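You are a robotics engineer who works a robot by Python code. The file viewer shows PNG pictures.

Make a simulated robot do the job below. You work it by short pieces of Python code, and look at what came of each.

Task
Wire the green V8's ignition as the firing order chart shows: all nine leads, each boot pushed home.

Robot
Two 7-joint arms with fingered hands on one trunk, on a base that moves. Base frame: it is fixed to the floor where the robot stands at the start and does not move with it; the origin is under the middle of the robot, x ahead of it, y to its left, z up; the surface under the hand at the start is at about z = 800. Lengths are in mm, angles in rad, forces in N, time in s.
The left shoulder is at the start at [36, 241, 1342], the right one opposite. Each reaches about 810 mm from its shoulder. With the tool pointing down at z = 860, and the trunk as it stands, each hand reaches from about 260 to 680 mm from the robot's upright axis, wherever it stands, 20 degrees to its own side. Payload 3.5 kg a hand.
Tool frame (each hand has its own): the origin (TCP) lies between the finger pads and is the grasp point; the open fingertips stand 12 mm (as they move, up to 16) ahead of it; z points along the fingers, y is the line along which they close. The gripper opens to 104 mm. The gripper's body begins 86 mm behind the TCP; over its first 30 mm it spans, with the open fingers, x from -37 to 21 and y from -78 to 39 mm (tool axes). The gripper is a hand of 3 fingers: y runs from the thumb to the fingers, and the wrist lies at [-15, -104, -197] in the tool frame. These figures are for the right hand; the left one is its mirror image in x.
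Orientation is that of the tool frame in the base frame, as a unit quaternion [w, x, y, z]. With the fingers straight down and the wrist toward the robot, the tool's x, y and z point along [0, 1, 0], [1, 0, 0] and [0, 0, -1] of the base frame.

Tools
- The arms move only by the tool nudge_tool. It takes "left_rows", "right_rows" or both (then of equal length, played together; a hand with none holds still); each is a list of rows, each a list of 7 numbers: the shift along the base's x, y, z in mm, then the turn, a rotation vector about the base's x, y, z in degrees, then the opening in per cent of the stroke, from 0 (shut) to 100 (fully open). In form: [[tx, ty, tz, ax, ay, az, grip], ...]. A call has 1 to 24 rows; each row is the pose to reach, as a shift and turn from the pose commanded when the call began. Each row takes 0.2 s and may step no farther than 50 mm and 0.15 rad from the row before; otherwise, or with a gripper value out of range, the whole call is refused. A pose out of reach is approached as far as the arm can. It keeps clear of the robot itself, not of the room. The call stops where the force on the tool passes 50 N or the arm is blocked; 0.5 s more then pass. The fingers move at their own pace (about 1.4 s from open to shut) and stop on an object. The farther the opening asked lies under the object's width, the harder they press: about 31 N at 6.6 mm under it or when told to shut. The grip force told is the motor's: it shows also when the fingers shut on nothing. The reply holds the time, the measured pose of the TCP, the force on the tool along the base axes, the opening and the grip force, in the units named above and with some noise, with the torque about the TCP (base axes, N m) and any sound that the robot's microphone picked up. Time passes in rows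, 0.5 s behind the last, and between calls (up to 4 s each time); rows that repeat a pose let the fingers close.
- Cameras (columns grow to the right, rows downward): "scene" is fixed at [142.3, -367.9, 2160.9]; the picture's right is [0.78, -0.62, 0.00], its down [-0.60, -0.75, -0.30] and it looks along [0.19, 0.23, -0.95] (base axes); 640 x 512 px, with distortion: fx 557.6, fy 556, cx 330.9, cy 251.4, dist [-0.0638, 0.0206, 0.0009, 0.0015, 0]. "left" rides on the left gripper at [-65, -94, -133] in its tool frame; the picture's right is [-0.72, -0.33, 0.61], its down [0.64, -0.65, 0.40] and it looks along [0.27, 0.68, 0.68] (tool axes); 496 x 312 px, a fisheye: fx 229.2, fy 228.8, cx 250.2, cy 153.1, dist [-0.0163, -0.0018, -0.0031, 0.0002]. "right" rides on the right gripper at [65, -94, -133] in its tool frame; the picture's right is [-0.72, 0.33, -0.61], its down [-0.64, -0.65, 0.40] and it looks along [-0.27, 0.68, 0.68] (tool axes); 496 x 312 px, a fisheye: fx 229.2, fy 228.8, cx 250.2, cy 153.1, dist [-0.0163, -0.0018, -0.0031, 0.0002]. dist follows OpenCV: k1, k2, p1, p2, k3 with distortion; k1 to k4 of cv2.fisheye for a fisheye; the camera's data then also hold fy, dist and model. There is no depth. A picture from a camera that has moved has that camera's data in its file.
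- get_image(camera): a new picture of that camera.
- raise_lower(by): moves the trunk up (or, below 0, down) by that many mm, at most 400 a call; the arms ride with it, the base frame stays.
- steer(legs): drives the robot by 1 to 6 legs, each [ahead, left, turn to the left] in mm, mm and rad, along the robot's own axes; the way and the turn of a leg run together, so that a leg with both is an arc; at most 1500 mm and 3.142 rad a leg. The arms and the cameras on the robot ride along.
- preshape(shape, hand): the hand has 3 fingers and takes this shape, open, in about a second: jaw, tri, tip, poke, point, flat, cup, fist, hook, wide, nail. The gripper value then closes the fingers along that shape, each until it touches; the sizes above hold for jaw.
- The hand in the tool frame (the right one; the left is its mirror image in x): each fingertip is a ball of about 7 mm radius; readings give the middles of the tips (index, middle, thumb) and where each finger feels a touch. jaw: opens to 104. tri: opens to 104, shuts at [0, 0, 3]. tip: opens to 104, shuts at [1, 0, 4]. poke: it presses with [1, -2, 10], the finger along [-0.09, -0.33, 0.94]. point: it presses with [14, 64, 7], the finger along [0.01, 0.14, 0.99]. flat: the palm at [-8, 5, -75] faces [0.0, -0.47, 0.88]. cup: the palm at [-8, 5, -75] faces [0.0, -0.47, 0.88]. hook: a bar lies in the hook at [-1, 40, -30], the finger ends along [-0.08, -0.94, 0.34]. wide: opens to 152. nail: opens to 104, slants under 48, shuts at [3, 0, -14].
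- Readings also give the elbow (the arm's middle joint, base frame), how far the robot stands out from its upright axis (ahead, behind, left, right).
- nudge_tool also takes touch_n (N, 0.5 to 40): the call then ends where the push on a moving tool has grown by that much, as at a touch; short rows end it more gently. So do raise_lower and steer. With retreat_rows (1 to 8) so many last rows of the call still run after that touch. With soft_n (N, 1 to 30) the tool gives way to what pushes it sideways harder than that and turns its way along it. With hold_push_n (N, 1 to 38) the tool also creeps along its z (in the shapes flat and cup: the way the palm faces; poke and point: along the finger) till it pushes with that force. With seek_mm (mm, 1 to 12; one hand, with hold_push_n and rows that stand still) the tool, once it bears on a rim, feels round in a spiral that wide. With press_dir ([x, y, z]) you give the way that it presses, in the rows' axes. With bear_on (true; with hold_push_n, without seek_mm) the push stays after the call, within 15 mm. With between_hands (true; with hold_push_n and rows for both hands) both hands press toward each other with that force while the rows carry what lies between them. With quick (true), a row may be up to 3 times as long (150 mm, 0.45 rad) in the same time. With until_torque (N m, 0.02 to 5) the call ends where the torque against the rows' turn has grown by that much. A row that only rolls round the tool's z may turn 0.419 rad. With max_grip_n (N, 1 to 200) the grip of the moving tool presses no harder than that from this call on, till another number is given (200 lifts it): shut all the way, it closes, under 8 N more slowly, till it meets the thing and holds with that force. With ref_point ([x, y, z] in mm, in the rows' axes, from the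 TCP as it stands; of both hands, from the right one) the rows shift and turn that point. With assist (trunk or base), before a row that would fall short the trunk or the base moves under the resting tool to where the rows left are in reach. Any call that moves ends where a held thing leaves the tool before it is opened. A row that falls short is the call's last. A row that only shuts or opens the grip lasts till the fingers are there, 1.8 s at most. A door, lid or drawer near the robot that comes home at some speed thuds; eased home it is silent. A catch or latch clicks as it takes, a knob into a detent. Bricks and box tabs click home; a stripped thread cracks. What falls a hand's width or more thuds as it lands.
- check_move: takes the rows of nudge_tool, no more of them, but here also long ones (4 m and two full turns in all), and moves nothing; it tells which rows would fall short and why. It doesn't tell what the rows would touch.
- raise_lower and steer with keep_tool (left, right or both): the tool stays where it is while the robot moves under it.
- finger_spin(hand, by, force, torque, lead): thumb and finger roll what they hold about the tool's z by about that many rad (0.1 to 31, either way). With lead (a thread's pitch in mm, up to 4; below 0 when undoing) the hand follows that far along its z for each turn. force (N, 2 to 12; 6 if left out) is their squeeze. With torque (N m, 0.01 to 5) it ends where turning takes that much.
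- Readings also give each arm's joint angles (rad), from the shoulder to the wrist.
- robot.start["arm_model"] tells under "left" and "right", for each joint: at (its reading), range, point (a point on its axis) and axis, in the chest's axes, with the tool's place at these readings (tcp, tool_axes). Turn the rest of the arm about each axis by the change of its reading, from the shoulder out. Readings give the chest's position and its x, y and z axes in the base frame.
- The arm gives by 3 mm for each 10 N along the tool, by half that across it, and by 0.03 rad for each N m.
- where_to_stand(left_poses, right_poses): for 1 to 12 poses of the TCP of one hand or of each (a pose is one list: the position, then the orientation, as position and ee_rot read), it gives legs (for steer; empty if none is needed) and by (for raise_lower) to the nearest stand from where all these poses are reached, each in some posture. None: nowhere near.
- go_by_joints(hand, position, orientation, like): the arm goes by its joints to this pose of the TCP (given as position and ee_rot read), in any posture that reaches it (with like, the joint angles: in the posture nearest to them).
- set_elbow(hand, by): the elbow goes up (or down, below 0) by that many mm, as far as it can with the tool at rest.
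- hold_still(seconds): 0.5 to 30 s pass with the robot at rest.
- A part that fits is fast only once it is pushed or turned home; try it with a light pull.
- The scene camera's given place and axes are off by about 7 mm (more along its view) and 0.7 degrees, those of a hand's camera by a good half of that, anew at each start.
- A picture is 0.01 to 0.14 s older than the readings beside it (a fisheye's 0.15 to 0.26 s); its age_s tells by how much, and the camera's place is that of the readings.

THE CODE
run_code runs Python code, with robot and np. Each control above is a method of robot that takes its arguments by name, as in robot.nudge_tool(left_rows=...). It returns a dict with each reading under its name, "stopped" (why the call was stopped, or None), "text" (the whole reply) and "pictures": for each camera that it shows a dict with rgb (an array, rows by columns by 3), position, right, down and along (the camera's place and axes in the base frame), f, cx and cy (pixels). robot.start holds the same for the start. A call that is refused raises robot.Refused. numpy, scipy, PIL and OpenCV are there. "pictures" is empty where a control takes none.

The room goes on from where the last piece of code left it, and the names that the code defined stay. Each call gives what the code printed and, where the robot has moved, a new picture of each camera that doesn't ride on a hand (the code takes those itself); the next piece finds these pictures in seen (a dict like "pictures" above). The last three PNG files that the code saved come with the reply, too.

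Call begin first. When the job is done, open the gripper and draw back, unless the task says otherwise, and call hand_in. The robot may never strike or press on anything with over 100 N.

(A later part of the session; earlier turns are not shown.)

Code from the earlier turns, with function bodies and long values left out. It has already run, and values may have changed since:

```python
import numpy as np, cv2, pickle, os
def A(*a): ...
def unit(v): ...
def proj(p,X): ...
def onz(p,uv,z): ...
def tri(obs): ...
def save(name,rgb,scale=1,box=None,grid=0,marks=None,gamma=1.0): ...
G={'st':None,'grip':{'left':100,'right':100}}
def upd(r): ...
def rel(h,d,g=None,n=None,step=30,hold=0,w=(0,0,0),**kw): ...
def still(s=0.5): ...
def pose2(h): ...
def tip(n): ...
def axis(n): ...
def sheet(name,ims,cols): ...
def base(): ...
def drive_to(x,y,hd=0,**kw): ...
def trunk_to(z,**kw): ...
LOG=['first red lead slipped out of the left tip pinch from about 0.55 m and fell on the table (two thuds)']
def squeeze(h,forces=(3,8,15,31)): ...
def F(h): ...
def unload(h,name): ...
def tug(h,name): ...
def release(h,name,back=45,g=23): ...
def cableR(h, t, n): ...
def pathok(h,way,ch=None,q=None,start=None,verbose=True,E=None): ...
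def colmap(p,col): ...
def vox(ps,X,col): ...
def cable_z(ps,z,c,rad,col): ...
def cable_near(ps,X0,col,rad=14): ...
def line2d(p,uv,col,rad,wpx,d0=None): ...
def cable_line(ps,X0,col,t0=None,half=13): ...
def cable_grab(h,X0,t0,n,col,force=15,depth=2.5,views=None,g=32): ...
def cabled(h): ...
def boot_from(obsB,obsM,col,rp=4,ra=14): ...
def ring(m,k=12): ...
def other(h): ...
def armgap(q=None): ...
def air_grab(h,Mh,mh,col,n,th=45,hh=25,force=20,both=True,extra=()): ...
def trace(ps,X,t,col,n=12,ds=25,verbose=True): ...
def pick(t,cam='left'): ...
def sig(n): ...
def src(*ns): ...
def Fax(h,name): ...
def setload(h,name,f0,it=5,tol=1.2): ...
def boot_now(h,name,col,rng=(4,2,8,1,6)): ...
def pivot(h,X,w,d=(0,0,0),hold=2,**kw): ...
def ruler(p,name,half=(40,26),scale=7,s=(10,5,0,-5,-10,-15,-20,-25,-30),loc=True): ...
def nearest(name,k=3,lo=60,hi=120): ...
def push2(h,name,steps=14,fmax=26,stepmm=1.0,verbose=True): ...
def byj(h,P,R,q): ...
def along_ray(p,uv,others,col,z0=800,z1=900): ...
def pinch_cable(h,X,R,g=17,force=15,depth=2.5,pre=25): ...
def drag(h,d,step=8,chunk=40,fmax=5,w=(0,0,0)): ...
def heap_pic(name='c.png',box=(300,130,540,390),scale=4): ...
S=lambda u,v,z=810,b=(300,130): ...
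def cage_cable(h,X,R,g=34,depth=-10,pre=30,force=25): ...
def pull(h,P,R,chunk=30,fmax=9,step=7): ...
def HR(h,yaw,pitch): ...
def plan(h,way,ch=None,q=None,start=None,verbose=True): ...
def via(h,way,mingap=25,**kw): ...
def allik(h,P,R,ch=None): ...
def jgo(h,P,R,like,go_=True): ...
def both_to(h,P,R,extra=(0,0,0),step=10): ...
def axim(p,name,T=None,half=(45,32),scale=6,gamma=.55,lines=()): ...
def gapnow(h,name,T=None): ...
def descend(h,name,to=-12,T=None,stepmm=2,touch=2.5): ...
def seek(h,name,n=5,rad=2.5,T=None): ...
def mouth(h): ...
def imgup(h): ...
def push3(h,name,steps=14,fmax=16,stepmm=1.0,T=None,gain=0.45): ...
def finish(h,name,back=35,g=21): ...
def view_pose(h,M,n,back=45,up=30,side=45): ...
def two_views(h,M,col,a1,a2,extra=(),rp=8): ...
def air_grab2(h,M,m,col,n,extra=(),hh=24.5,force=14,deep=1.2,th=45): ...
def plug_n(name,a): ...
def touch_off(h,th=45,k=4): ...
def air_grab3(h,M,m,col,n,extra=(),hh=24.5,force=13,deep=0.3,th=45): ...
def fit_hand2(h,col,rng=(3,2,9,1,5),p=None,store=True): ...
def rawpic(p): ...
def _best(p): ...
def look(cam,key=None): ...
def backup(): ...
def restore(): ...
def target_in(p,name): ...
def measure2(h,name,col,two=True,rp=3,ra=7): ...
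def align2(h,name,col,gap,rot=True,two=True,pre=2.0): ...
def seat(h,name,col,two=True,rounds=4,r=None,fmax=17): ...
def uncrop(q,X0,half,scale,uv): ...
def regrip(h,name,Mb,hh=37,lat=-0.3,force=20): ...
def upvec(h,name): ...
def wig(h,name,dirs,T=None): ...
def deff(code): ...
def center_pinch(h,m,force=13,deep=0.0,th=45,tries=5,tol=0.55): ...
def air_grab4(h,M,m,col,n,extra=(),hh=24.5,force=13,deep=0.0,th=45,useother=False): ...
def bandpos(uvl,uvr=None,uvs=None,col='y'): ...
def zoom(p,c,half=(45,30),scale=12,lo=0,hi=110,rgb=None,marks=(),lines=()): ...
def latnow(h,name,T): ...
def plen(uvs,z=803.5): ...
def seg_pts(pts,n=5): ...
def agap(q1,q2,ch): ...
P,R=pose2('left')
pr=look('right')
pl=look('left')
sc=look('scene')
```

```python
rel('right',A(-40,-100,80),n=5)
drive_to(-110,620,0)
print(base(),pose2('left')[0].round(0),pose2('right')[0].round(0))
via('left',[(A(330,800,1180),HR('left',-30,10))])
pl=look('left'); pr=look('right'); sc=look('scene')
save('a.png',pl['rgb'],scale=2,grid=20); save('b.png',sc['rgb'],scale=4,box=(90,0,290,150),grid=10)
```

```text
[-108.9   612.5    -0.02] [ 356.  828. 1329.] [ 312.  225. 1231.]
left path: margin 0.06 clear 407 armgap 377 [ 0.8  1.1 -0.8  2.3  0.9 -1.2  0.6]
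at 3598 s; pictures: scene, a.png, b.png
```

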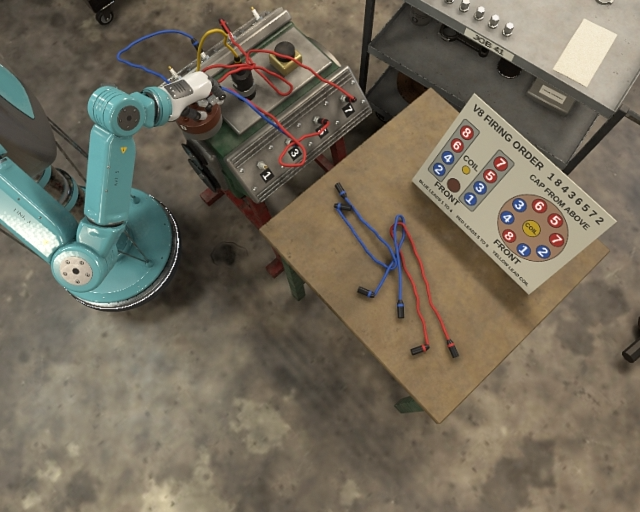

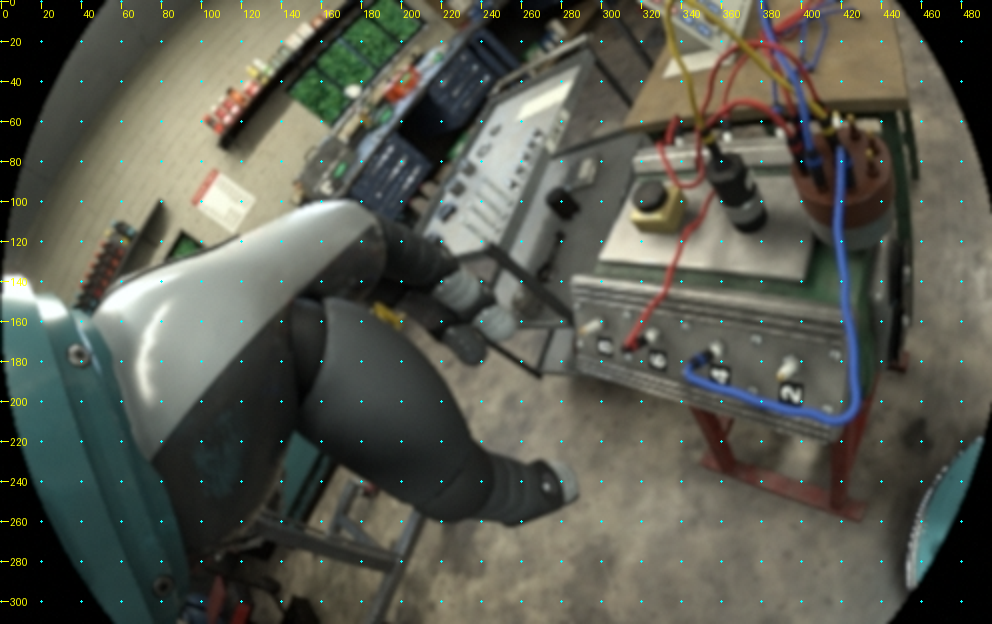

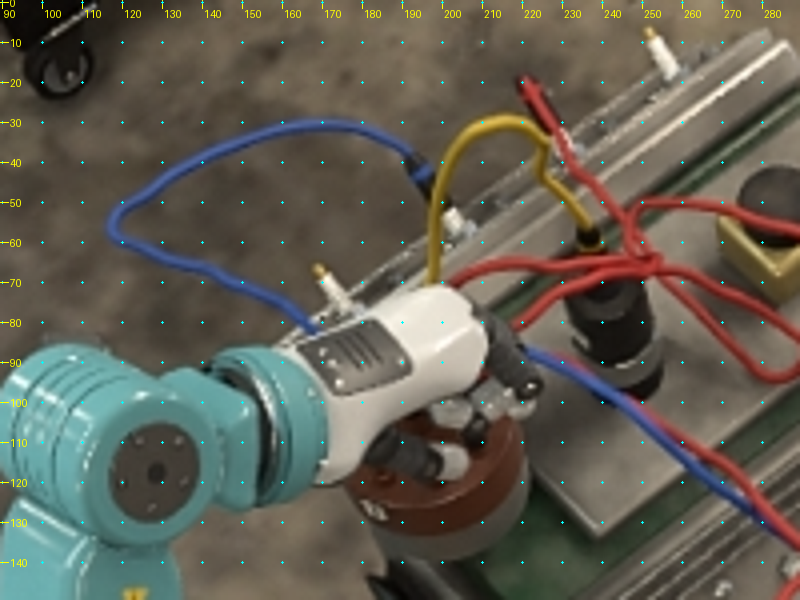

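```python
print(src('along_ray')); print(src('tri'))
Xf=tri([(pl,(423,208)),(sc,(117,56))]); print(Xf)
for uv in [(140,67),(160,77),(135,42),(155,32),(175,31)]:
    out=[]
    for z in (880,920,960,1000,1040):
        X=onz(sc,uv,z).ravel(); out.append((X.round(0).tolist(),proj(pl,X)[0].round(0).tolist()))
    print(uv,out)
a_=tip('c4')+axis('c4')*25; b_=tip('p4')+axis('p4')*25; print(a_,b_)
```

```text
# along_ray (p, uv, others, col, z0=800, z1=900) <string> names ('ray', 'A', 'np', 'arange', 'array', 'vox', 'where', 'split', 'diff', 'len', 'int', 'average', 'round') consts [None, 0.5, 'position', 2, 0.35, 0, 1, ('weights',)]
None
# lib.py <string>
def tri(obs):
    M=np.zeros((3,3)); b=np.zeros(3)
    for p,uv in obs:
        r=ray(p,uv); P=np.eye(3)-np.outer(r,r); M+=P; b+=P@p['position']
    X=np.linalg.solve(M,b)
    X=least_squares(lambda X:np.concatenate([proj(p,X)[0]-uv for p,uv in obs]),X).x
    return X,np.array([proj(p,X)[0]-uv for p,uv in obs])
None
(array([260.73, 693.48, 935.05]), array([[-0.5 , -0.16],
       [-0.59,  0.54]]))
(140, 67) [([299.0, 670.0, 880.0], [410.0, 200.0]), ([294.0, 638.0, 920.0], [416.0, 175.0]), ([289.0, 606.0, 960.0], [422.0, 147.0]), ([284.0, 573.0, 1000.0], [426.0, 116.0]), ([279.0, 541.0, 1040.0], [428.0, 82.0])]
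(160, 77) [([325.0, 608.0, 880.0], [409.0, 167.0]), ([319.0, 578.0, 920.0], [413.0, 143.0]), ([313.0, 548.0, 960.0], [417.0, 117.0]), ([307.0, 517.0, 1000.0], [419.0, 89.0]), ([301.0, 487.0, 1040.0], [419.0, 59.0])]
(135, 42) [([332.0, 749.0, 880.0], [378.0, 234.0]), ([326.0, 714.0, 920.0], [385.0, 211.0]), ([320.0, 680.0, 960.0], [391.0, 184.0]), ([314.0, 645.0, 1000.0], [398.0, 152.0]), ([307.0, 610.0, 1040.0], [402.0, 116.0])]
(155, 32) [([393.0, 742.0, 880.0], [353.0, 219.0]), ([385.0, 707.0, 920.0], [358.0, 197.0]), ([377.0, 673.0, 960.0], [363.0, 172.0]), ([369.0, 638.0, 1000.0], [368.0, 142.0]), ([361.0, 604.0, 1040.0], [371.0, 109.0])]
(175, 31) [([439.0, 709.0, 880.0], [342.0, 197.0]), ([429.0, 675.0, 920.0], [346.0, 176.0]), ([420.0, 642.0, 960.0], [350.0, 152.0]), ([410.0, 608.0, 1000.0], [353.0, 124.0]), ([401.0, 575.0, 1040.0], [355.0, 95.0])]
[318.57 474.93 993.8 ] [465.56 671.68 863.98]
at 3598 s; pictures: none, as the robot has not moved
```

```python
Xf=A(260.7,693.5,935)
u_=unit(b_-a_); C_=a_+u_*((Xf-a_)@u_); rad=np.linalg.norm(Xf-C_); e1=unit(Xf-C_); e2=np.cross(e1,u_); 
if e2[2]<0: e2=-e2
def fpos(ph,r=None): ph=np.radians(ph); return C_+(r or rad)*(np.cos(ph)*e1+np.sin(ph)*e2)
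def frot(ph):
    ph=np.radians(ph); z=-(np.cos(ph)*e1+np.sin(ph)*e2); return np.array([u_,np.cross(z,u_),z]).T
drive_to(-60,612,0); trunk_to(1340,keep_tool='both')
way=[(Xf-frot(45)[:,2]*70,frot(45)),(Xf,frot(45))]+[(fpos(p_),frot(45+p_*0.25)) for p_ in (30,60,90,120,140)]
plan('left',way); print(rad,[w[0].round(0) for w in way])
via('left',[way[0]],g=40)
pl=look('left'); sc=look('scene')
save('a.png',pl['rgb'],scale=2,marks=[proj(pl,Xf)[0]])
```

```text
left path: margin 0.05 clear 153 armgap 361 [ 1.2 -0.1 -1.1  0.5  1.7 -0.8 -0.3]
177.7045678472215 [array([239., 741., 982.]), array([261., 694., 935.]), array([ 309.,  708., 1012.]), array([ 382.,  688., 1065.]), array([ 459.,  641., 1080.]), array([ 520.,  577., 1053.]), array([ 544.,  535., 1014.])]
left path: margin 0.05 clear 248 armgap 377 [-0.5  0.8 -0.4  2.2  0.1  0.1  0.8]
at 3607 s; pictures: scene, a.png
```

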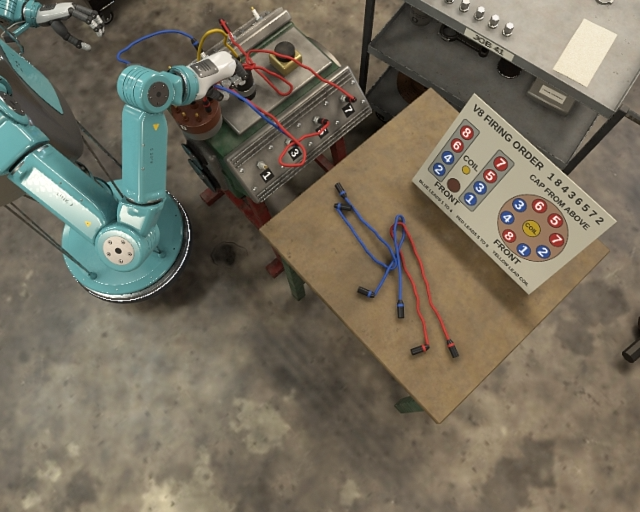

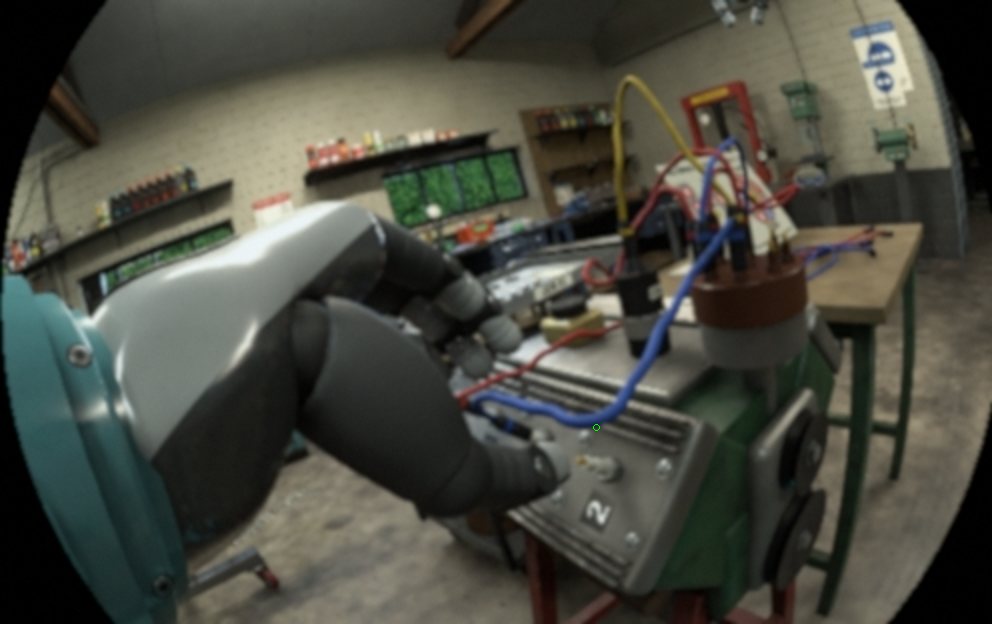

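```python
Xf2,res=tri([(pl,(299,208)),(sc,(117,56))]); print(Xf2,res)
R=frot(45)
via('left',[(Xf2+R[:,2]*4,R)],g=40,step=10)
print(F('left'))
squeeze('left',(6,))
still(0.5); print(cabled('left'))
pl=look('left'); save('a.png',pl['rgb'],scale=2)
```

```text
[261.8  689.85 938.93] [[-0.12 -0.05]
 [-0.06  0.31]]
left path: margin 0.44 clear 177 armgap 377 [-0.3  0.7 -0.6  2.   0.2  0.1  0.6]
[ 0.7 -0.2 -0.1]
6 left w 0.1 gf 5.7 tips [[-7.4, 3.1, 3.6], [10.7, 2.7, 4.5], [0.1, -16.8, 4.1]] touch None
left tip spread 17.9 gf 6.2
17.85
at 3612 s; pictures: scene, a.png
```

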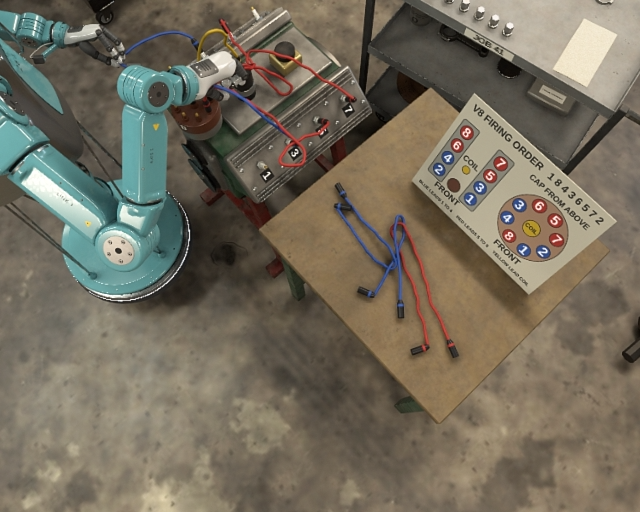

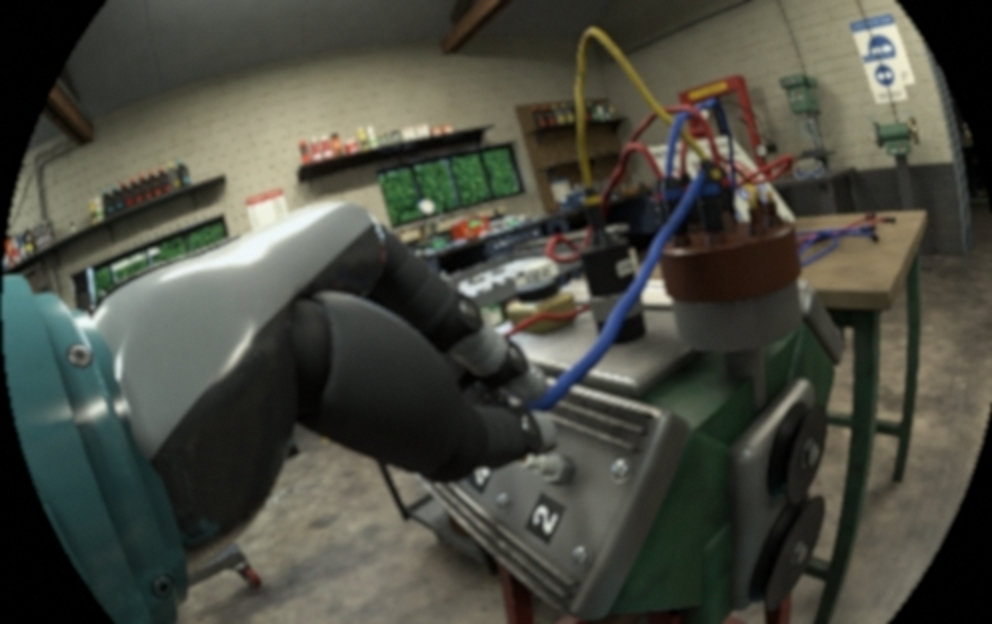

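```python
for p_ in (20,40,60,80,100,120,138):
    ok=pull('left',fpos(p_,168),frot(45+p_*0.25),chunk=70,fmax=3,step=12)
    if not ok: break
pl=look('left'); save('a.png',pl['rgb'],scale=2); print(p_,np.round(G['st']['left_joint angles'],2))
```

```text
[295. 700. 983.] [-0.3  0.2 -0. ] [-0.2 -0.2  0.1] sp 17.0  205
[ 338.  699. 1027.] [-0.3 -0.3  0.6] [-0.2  0.  -0.1] sp 17.3  236
[ 382.  681. 1056.] [-0.  -0.1  0.3] [-0.6 -0.2  0.2] sp 17.3  260
[ 432.  655. 1071.] [ 1.1 -0.   0.3] [ 0.3 -0.5  0.1] sp 17.3  265
[ 478.  620. 1065.] [-0.1  0.3  0.2] [ 0.1 -0.2 -0.1] sp 17.3  231
[ 515.  576. 1047.] [ 0.5  0.1 -0. ] [ 0.1 -0.1 -0. ] sp 17.3  190
[ 532.  541. 1012.] [ 0.7  0.3 -0.6] [ 0.1 -0.   0. ] sp 16.9  150
138 [ 1.13  0.01 -1.06  0.71  1.45 -0.77 -0.11]
at 3624 s; pictures: scene, a.png
```

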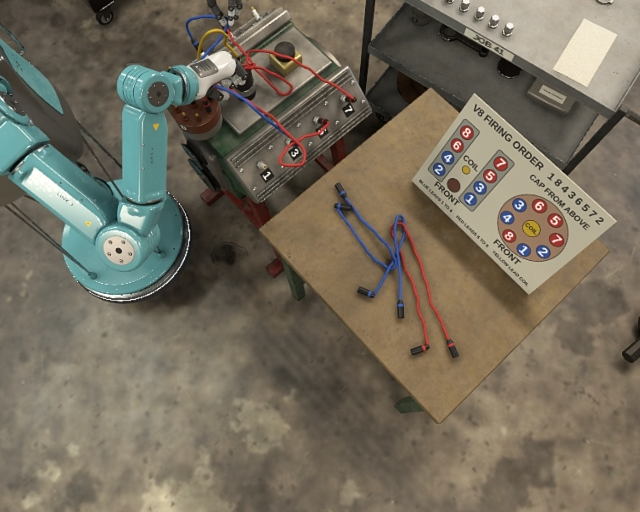

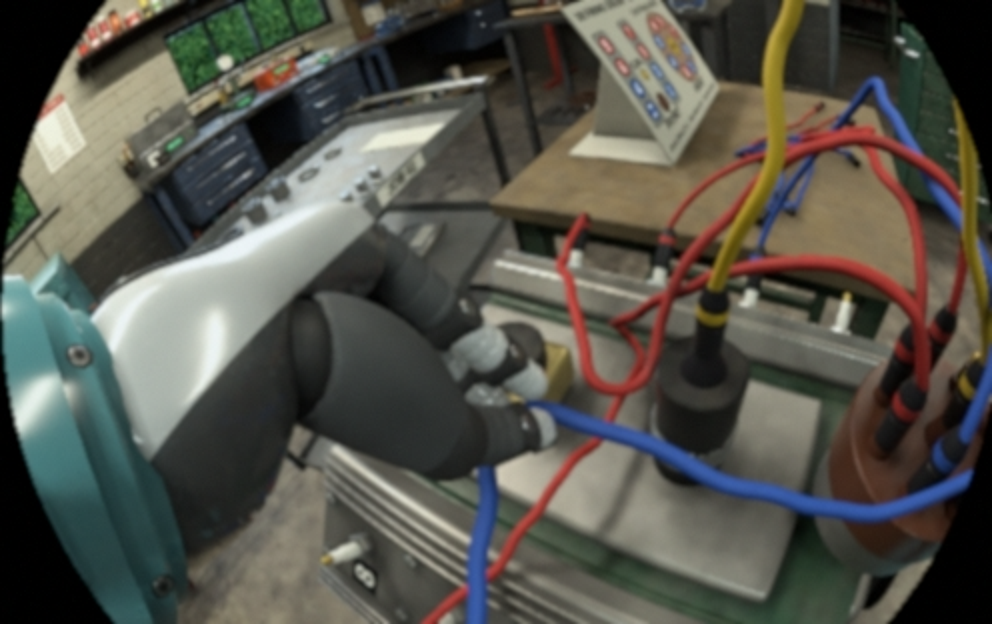

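```python
trunk_to(1290,keep_tool='both')
ok=pull('left',A(548,525,965),frot(85),chunk=30,fmax=3,step=10)
rel('left',(0,0,0),g=45,hold=4,max_grip_n=200)
still(1.0)
pl0=look('left')
P,R=pose2('left'); rel('left',-R[:,2]*90,n=6,touch_n=3); print(F('left'))
still(1.0)
pl=look('left'); sheet('a.png',[pl0['rgb'],pl['rgb']],2)
```

```text
[539. 534. 989.] [ 0.5  0.2 -0.5] [0.  0.2 0. ] sp 17.1  137
  off left 8.1 mm 0.8 deg
[545. 528. 972.] [-0.4 -0.7  0.4] [-0.5 -0.1  0.2] sp 17.1  119
STOPPED: stopped in row 2 (left hand): the force on the tool changed by as much as was asked; the commanded pose now lies on the row's line, as far along as the tool got
[-2.  -0.5 -0.2]
at 3633 s; pictures: scene, a.png
```

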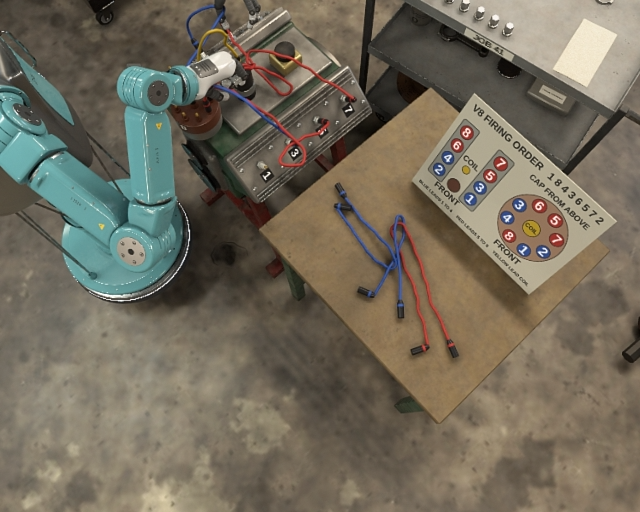

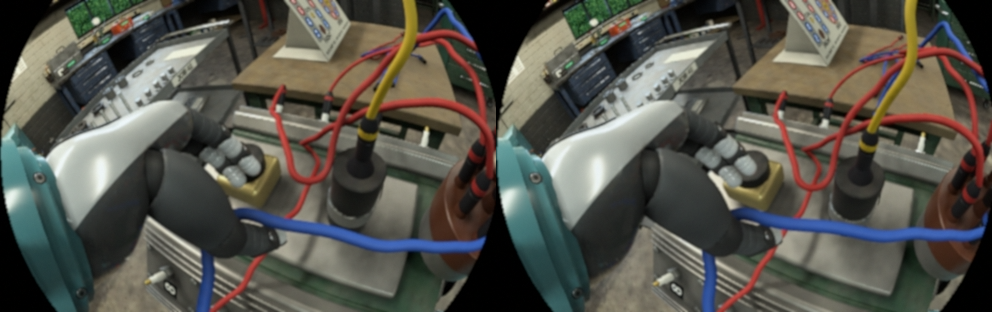

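```python
ims=[]
for p_ in (130,110,90,70):
    R=frot(45+p_*0.27)
    ok=pull('left',fpos(p_,178)+R[:,1]*18,R,chunk=70,fmax=3,step=8)
    still(0.6); ims.append(look('left')['rgb'])
sheet('a.png',ims,2)
```

```text
off left 5.1 mm 0.2 deg
[ 546.  543. 1035.] [-7.6 -1.  -5.7] [ 0.1  0.1 -0. ] sp 64.0  172
[ 520.  592. 1071.] [-3.  -0.9 -3.1] [ 0.2  0.1 -0. ] sp 60.8  219
[ 476.  631. 1086.] [-0.9 -0.6 -1.3] [-0.1 -0.1 -0.1] sp 63.6  254
[ 423.  668. 1080.] [-0.3 -0.3 -0.4] [ 0.4 -0.1  0. ] sp 63.2  277
at 3644 s; pictures: scene, a.png
```

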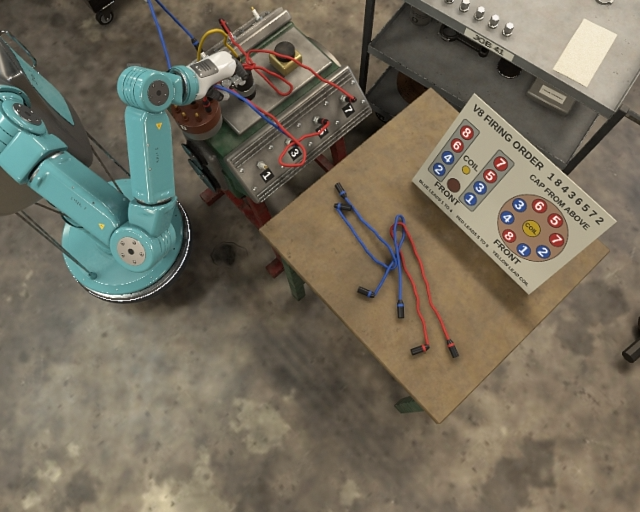

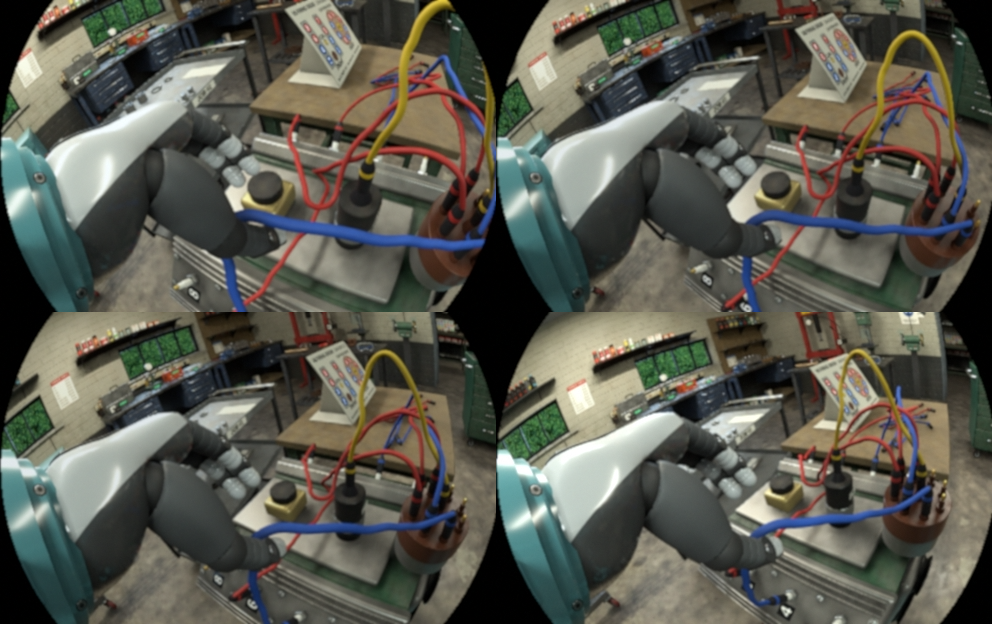

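```python
LOG.append('while trying to fold blue 4 arch aside, left thumb pulled its cable with ~9 N for a moment (recheck c4, p4)')
ims=[]
for p_ in (55,40,25):
    R=frot(45+p_*0.27)
    ok=pull('left',fpos(p_,178)+R[:,1]*10,R,chunk=70,fmax=3,step=8)
    still(0.6); ims.append(look('left')['rgb'])
    if not ok: break
sheet('a.png',ims,2)
```

```text
[ 377.  692. 1064.] [-0.1  0.2 -0.4] [-0.  -0.1  0. ] sp 63.2  270
[ 342.  702. 1036.] [-0.2 -0.  -0.1] [-0.1 -0.1  0. ] sp 63.2  246
[ 307.  706. 1006.] [ 0.1 -0.  -0. ] [ 0.3 -0.3 -0.3] sp 63.2  224
at 3651 s; pictures: scene, a.png
```

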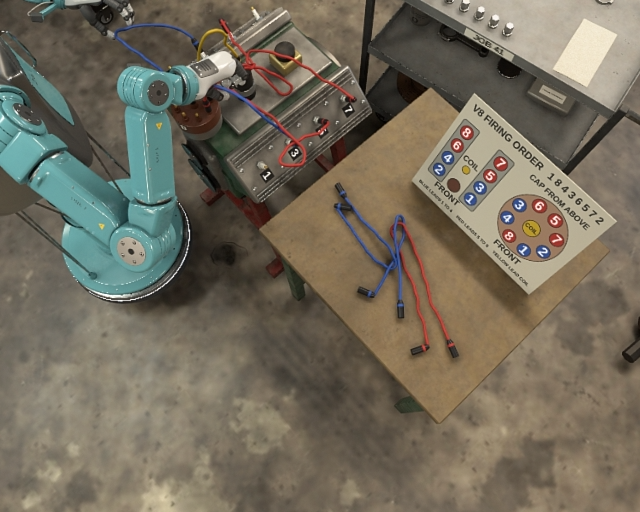

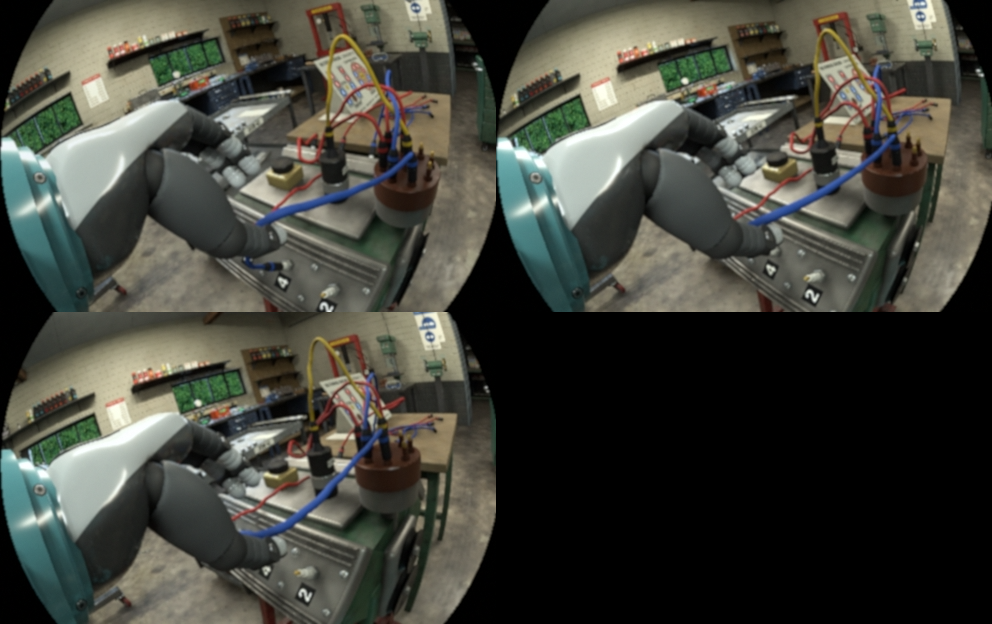

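```python
P,R=pose2('left'); rel('left',-R[:,2]*80,n=6,touch_n=2.5); print(F('left'))
still(2)
pl=look('left'); sc=look('scene')
save('a.png',pl['rgb'],scale=2,grid=20); 
save('b.png',sc['rgb'],scale=4,box=(90,0,290,150),grid=10)
sheet('c.png',[ruler(pl,'c4',loc=False),ruler(pl,'p4',loc=False)],2)
```

```text
[ 0.3  0.1 -0.6]
at 3657 s; pictures: scene, a.png, b.png, c.png
```

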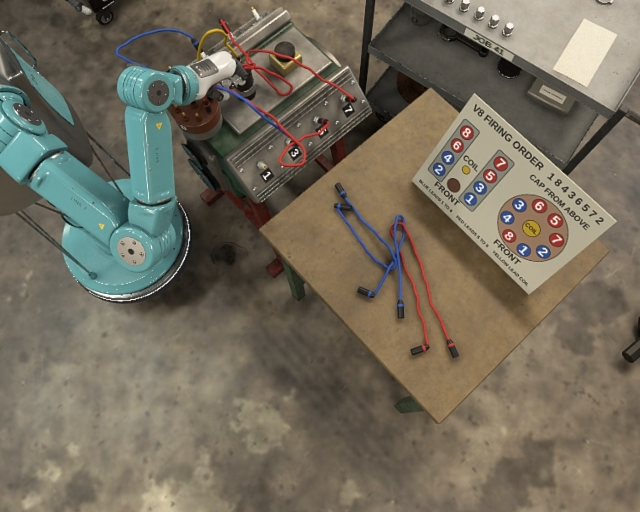

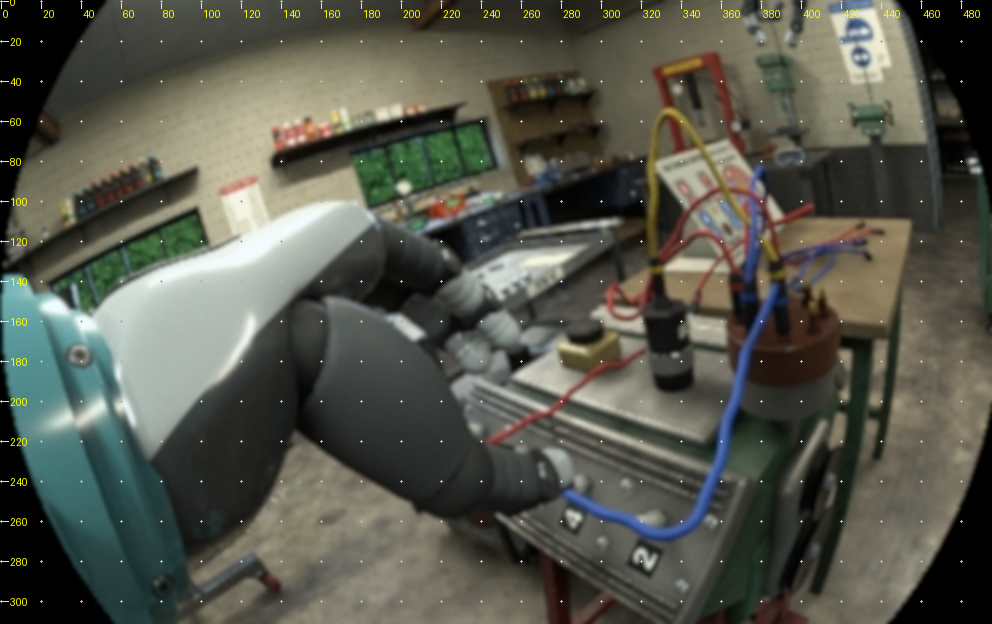

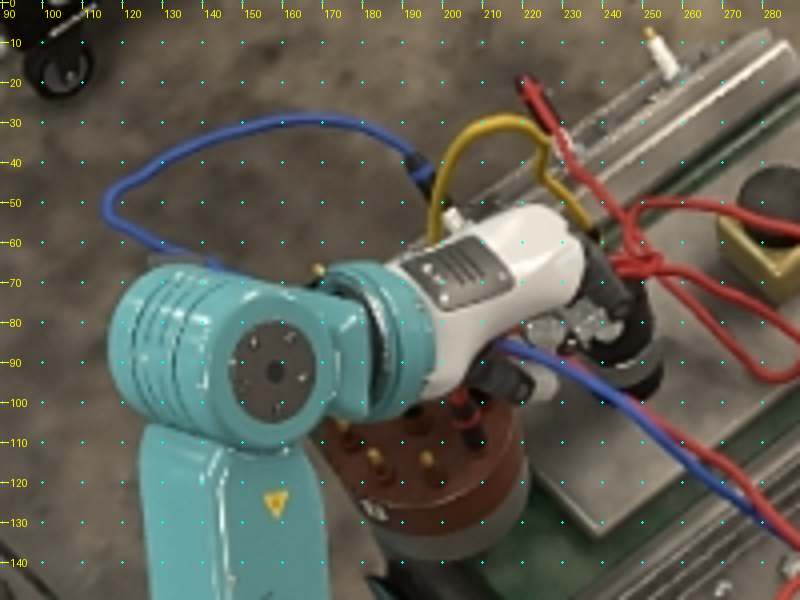

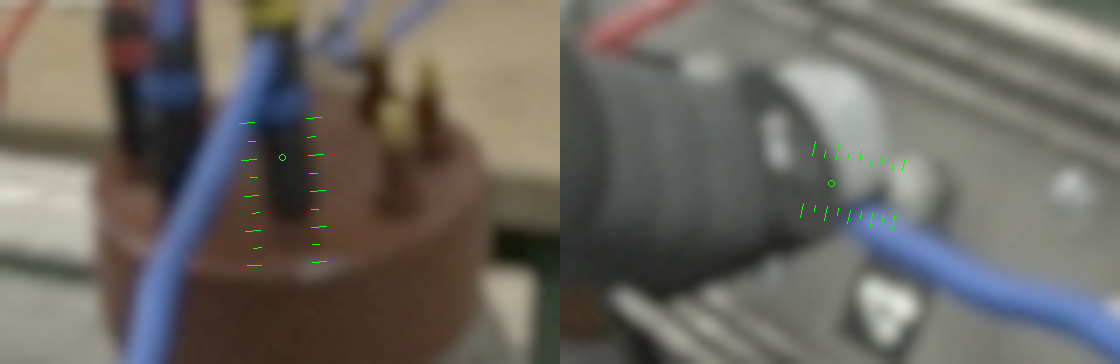

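```python
via('left',[(A(300,820,1250),HR('left',-10,25))],g=30)
upd(robot.preshape(shape='jaw',hand='right')); G['grip']['right']=30
rel('right',(0,0,0),g=25,hold=3,max_grip_n=200)
sc=look('scene')
print(plen([(400,300),(400,286),(398,255),(394,232),(398,215),(385,170),(365,291)]))
drive_to(-60,-60,0)
drive_to(20,-80,0)
print(base(),pose2('left')[0].round(0),pose2('right')[0].round(0),G['st']['chest position'])
```

```text
left path fails in leg 0 [ 292.  768. 1101.] [ 0.23  1.47 -0.59  2.49  0.29 -0.25  1.39]
Traceback (most recent call last):
  File "code520", line 1, in <module>
    via('left',[(A(300,820,1250),HR('left',-10,25))],g=30)
    ~~~^^^^^^^^^^^^^^^^^^^^^^^^^^^^^^^^^^^^^^^^^^^^^^^^^^^
Halt: no path
at 3657 s; pictures: none, as the robot has not moved
```

```python
trunk_to(1450)
print(pose2('left')[0].round(0),pose2('right')[0].round(0))
via('left',[(A(380,850,1250),HR('left',-10,25))],g=30)
upd(robot.preshape(shape='jaw',hand='right')); G['grip']['right']=30
rel('right',(0,0,0),g=25,hold=3,max_grip_n=200)
sc=look('scene')
print(plen([(400,300),(400,286),(398,255),(394,232),(398,215),(385,170),(365,291)]))
drive_to(-60,-60,0)
drive_to(20,-80,0)
print(base(),pose2('left')[0].round(0),pose2('right')[0].round(0),G['st']['chest position'])
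```

```text
[ 290.  757. 1222.] [ 370.  234. 1388.]
left path: margin 0.04 clear 455 armgap 377 [ 0.4  1.1 -0.5  2.4  0.4 -1.1  0.9]
(array([[ 449.73, -251.69,  803.5 ],
       [ 472.97, -224.44,  803.5 ],
       [ 521.71, -159.51,  803.5 ],
       [ 553.88, -105.91,  803.5 ],
       [ 592.42,  -76.65,  803.5 ],
       [ 648.82,   42.81,  803.5 ],
       [ 396.15, -179.84,  803.5 ]]), array([  0.  ,  35.82, 117.  , 179.52, 227.92, 360.02, 696.79]))
[ 18.1  -77.6    0.01] [ 457.  162. 1248.] [ 446. -456. 1389.] [24.3, -76.6, 1449.7]
at 3674 s; pictures: scene
```

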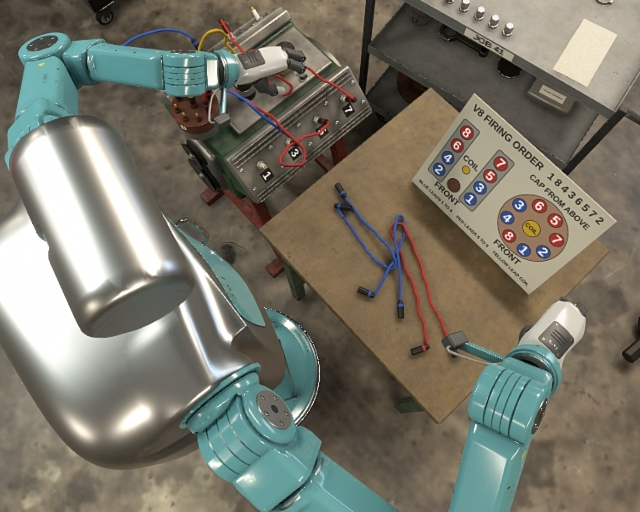

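```python
rel('left',A(0,-40,0),n=2)
trunk_to(1290,keep_tool='left')
drive_to(20,0,0,keep_tool='left')
X=A(473,-224,808); R=HR('right',-40,1)
plan('right',[(A(480,-260,1000),R),(X,R)])
via('right',[(A(480,-260,1000),R),(X+A(0,0,55),R)],g=20)
still(0.6)
pr=look('right'); sc=look('scene')
save('a.png',pr['rgb'],scale=2,marks=[proj(pr,X)[0]])
```

```text
right path: margin 0.13 clear 61 armgap 255 [ 0.8  0.6 -1.4  1.7  0.2 -1.5  1.9]
right path: margin 0.13 clear 116 armgap 255 [ 0.9  0.7 -1.4  1.8  0.3 -1.6  1.9]
  off right 5.2 mm 0.4 deg
  off right 6.8 mm 0.4 deg
at 3688 s; pictures: scene, a.png
```

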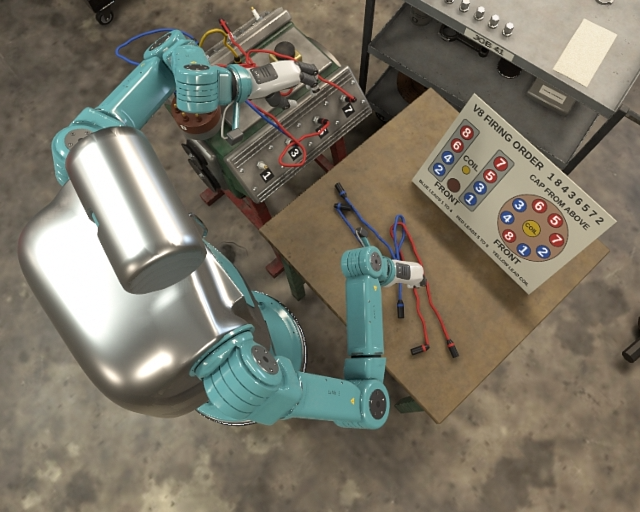

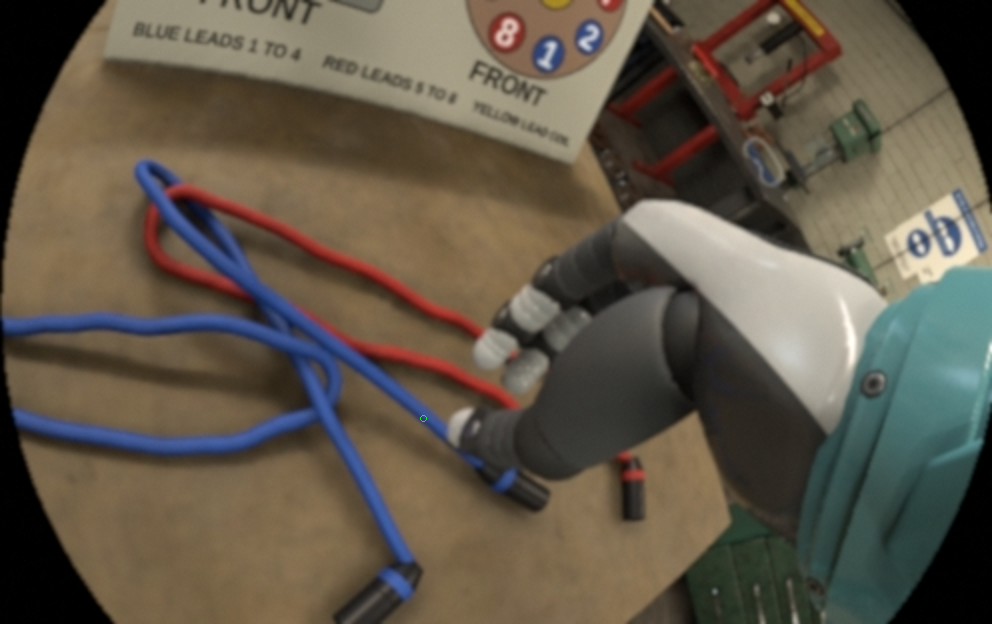

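```python
for uv in [(399.8,290),(399.8,284),(399.6,278)]: print(uv,along_ray(sc,uv,[pr],'b',800,830))
```

```text
(399.8, 290) [array([ 464.9, -232.3,  807.5])]
(399.8, 284) [array([ 473.3, -221.3,  814. ])]
(399.6, 278) [array([ 482.3, -209.6,  816.5])]
at 3688 s; pictures: none, as the robot has not moved
```

```python
X=A(477,-216.5,814)
table_pinch('right',X,R,g=20,force=16)
pr=look('right'); save('a.png',pr['rgb'],scale=2)
```

```text
STOPPED: stopped in row 9 (right hand): the force on the tool changed by as much as was asked; the commanded pose now lies on the row's line, as far along as the tool got
stopped in row 9 (right hand): the force on the tool changed by as much as was asked; the commanded pose now lies on the row's line, as far along as the tool got [ 478.5 -215.3  812.4] [0.7 0.6 0.2]
16 right w 0.0 gf 16.7 tips [[5.9, 4.6, 6.0], [-11.5, 4.0, 5.3], [0.2, -8.3, 4.9]] touch [None, [-7.1, 3.3, 14.4], [4.6, -13.7, 13.2]]
[-0.05 -1.09  2.84]
right tip spread 10.1 gf 16.0
at 3695 s; pictures: scene, a.png
```

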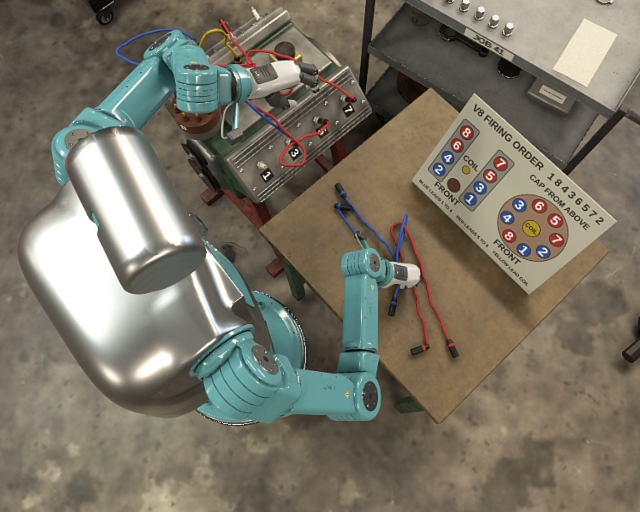

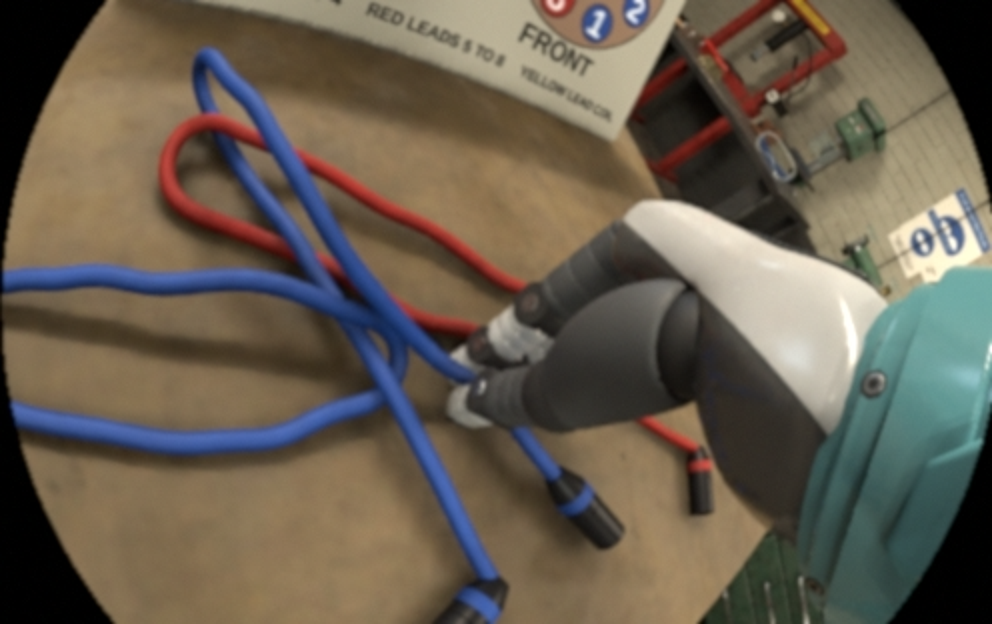

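```python
ok=pull('right',A(500,-190,880),HR('right',-35,3),chunk=35,fmax=6,step=7)
ok=ok and pull('right',A(590,-40,960),HR('right',-10,8),chunk=50,fmax=6,step=9)
pr=look('right'); pl=look('left'); sheet('a.png',[pr['rgb'],pl['rgb']],2)
```

```text
[ 486. -208.  834.] [ 0.  -0.3 -0. ] [ 0.1  0.  -0. ] sp 10.1  87
[ 492. -200.  859.] [-0.2 -0.2 -0.3] [-0.1  0.2  0.7] sp 10.1  112
[ 500. -187.  878.] [-0.2 -0.   0.2] [ 0.1  0.5 -0.2] sp 10.1  131
[ 523. -152.  898.] [-0.4  0.5 -0.1] [-0.4  0.3 -0.4] sp 10.2  151
[ 544. -112.  919.] [-0.4 -0.4  0.2] [ 0.   0.  -0.2] sp 10.2  172
[568. -74. 941.] [-0.1 -0.2 -0.4] [0.2 0.1 0.7] sp 10.2  181
[590. -42. 959.] [ 0.2 -0.2 -0.4] [0.1 0.5 0.5] sp 10.2  171
at 3706 s; pictures: scene, a.png
```

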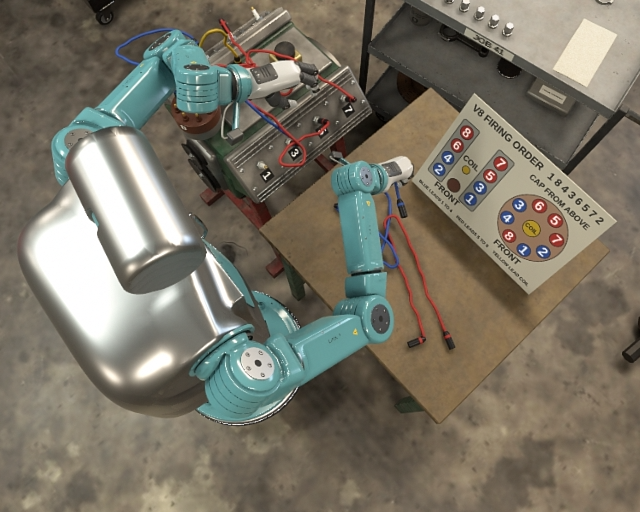

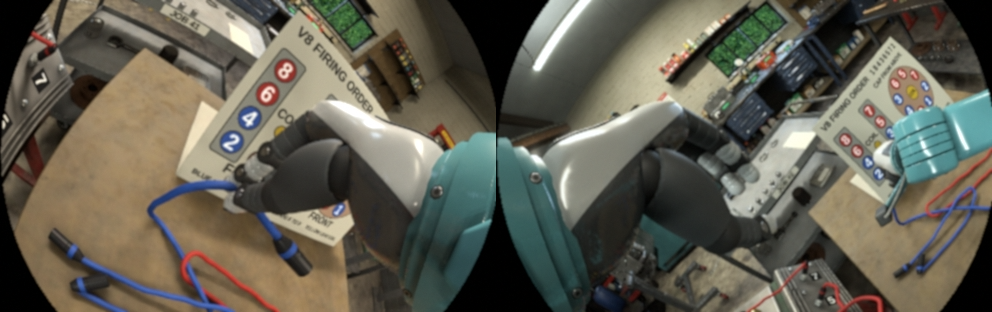

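```python
via('left',[(A(470,380,1300),HR('left',-10,35))])
ok=pull('right',A(610,70,990),HR('right',10,10),chunk=40,fmax=6,step=8)
pr=look('right'); save('a.png',pr['rgb'],scale=2)
```

```text
left path: margin 0.02 clear 207 armgap 210 [ 1.1  1.8 -0.7  2.2  1.3 -0.6  0.6]
[598.  -5. 968.] [-0.1 -0.  -0.9] [ 0.1 -0.  -0.1] sp 10.2  168
[603.  35. 982.] [-0.2 -0.3 -0.7] [-0.5  0.3  0.3] sp 10.2  175
[611.  70. 990.] [ 0.3 -0.3 -1.1] [-0.1 -0.5  0.6] sp 10.2  182
at 3715 s; pictures: scene, a.png
```

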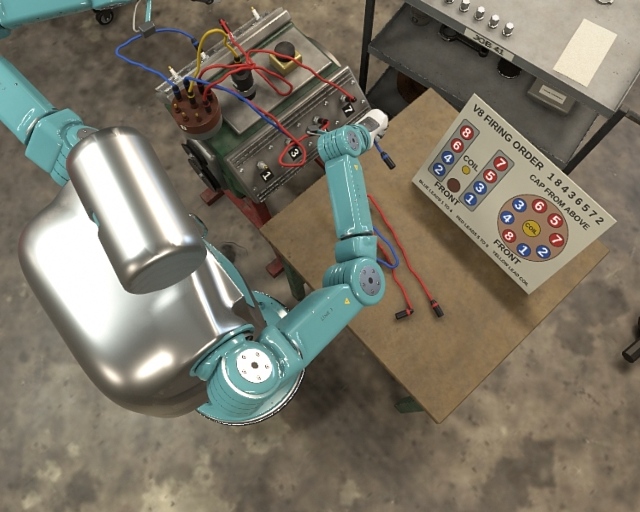

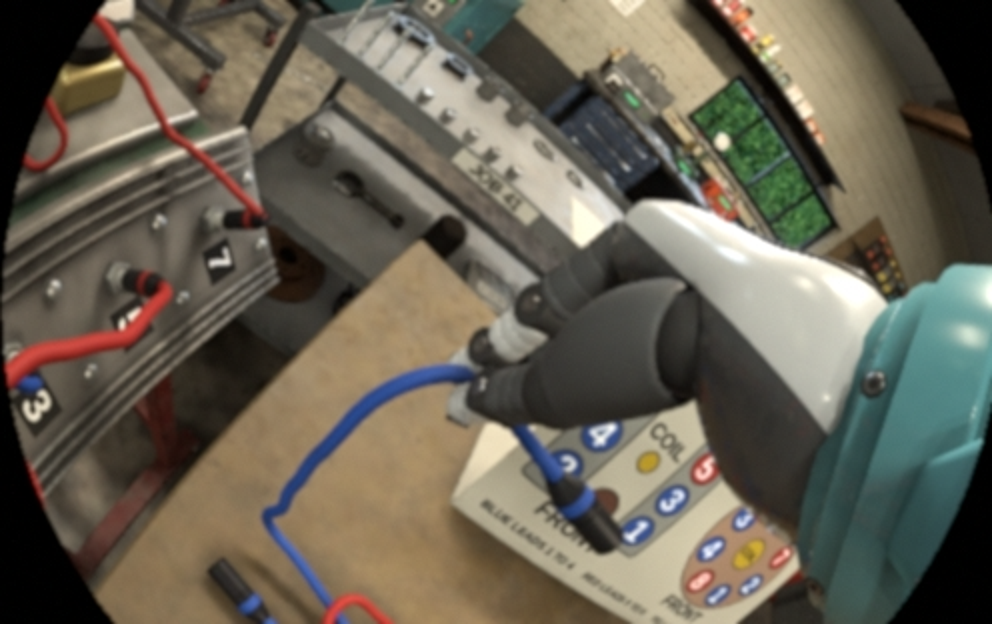

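```python
ok=pull('right',A(570,60,1130),HR('right',10,12),chunk=40,fmax=6,step=8)
pl=look('left');pr=look('right'); sheet('a.png',[pr['rgb'],pl['rgb']],2)
```

```text
[ 602.   68. 1025.] [-0.4 -0.8 -2.5] [-0.2  0.3 -0.2] sp 10.2  205
[ 592.   67. 1061.] [-0.3 -0.3 -0.3] [-0.5  0.3 -0.3] sp 10.2  231
[ 580.   63. 1095.] [ 0.2 -0.2 -0.7] [ 0.3 -0.1 -0.1] sp 10.2  257
[ 570.   60. 1131.] [ 0.2 -0.2 -0.7] [ 0.2 -0.1  0.2] sp 10.2  282
at 3721 s; pictures: scene, a.png
```

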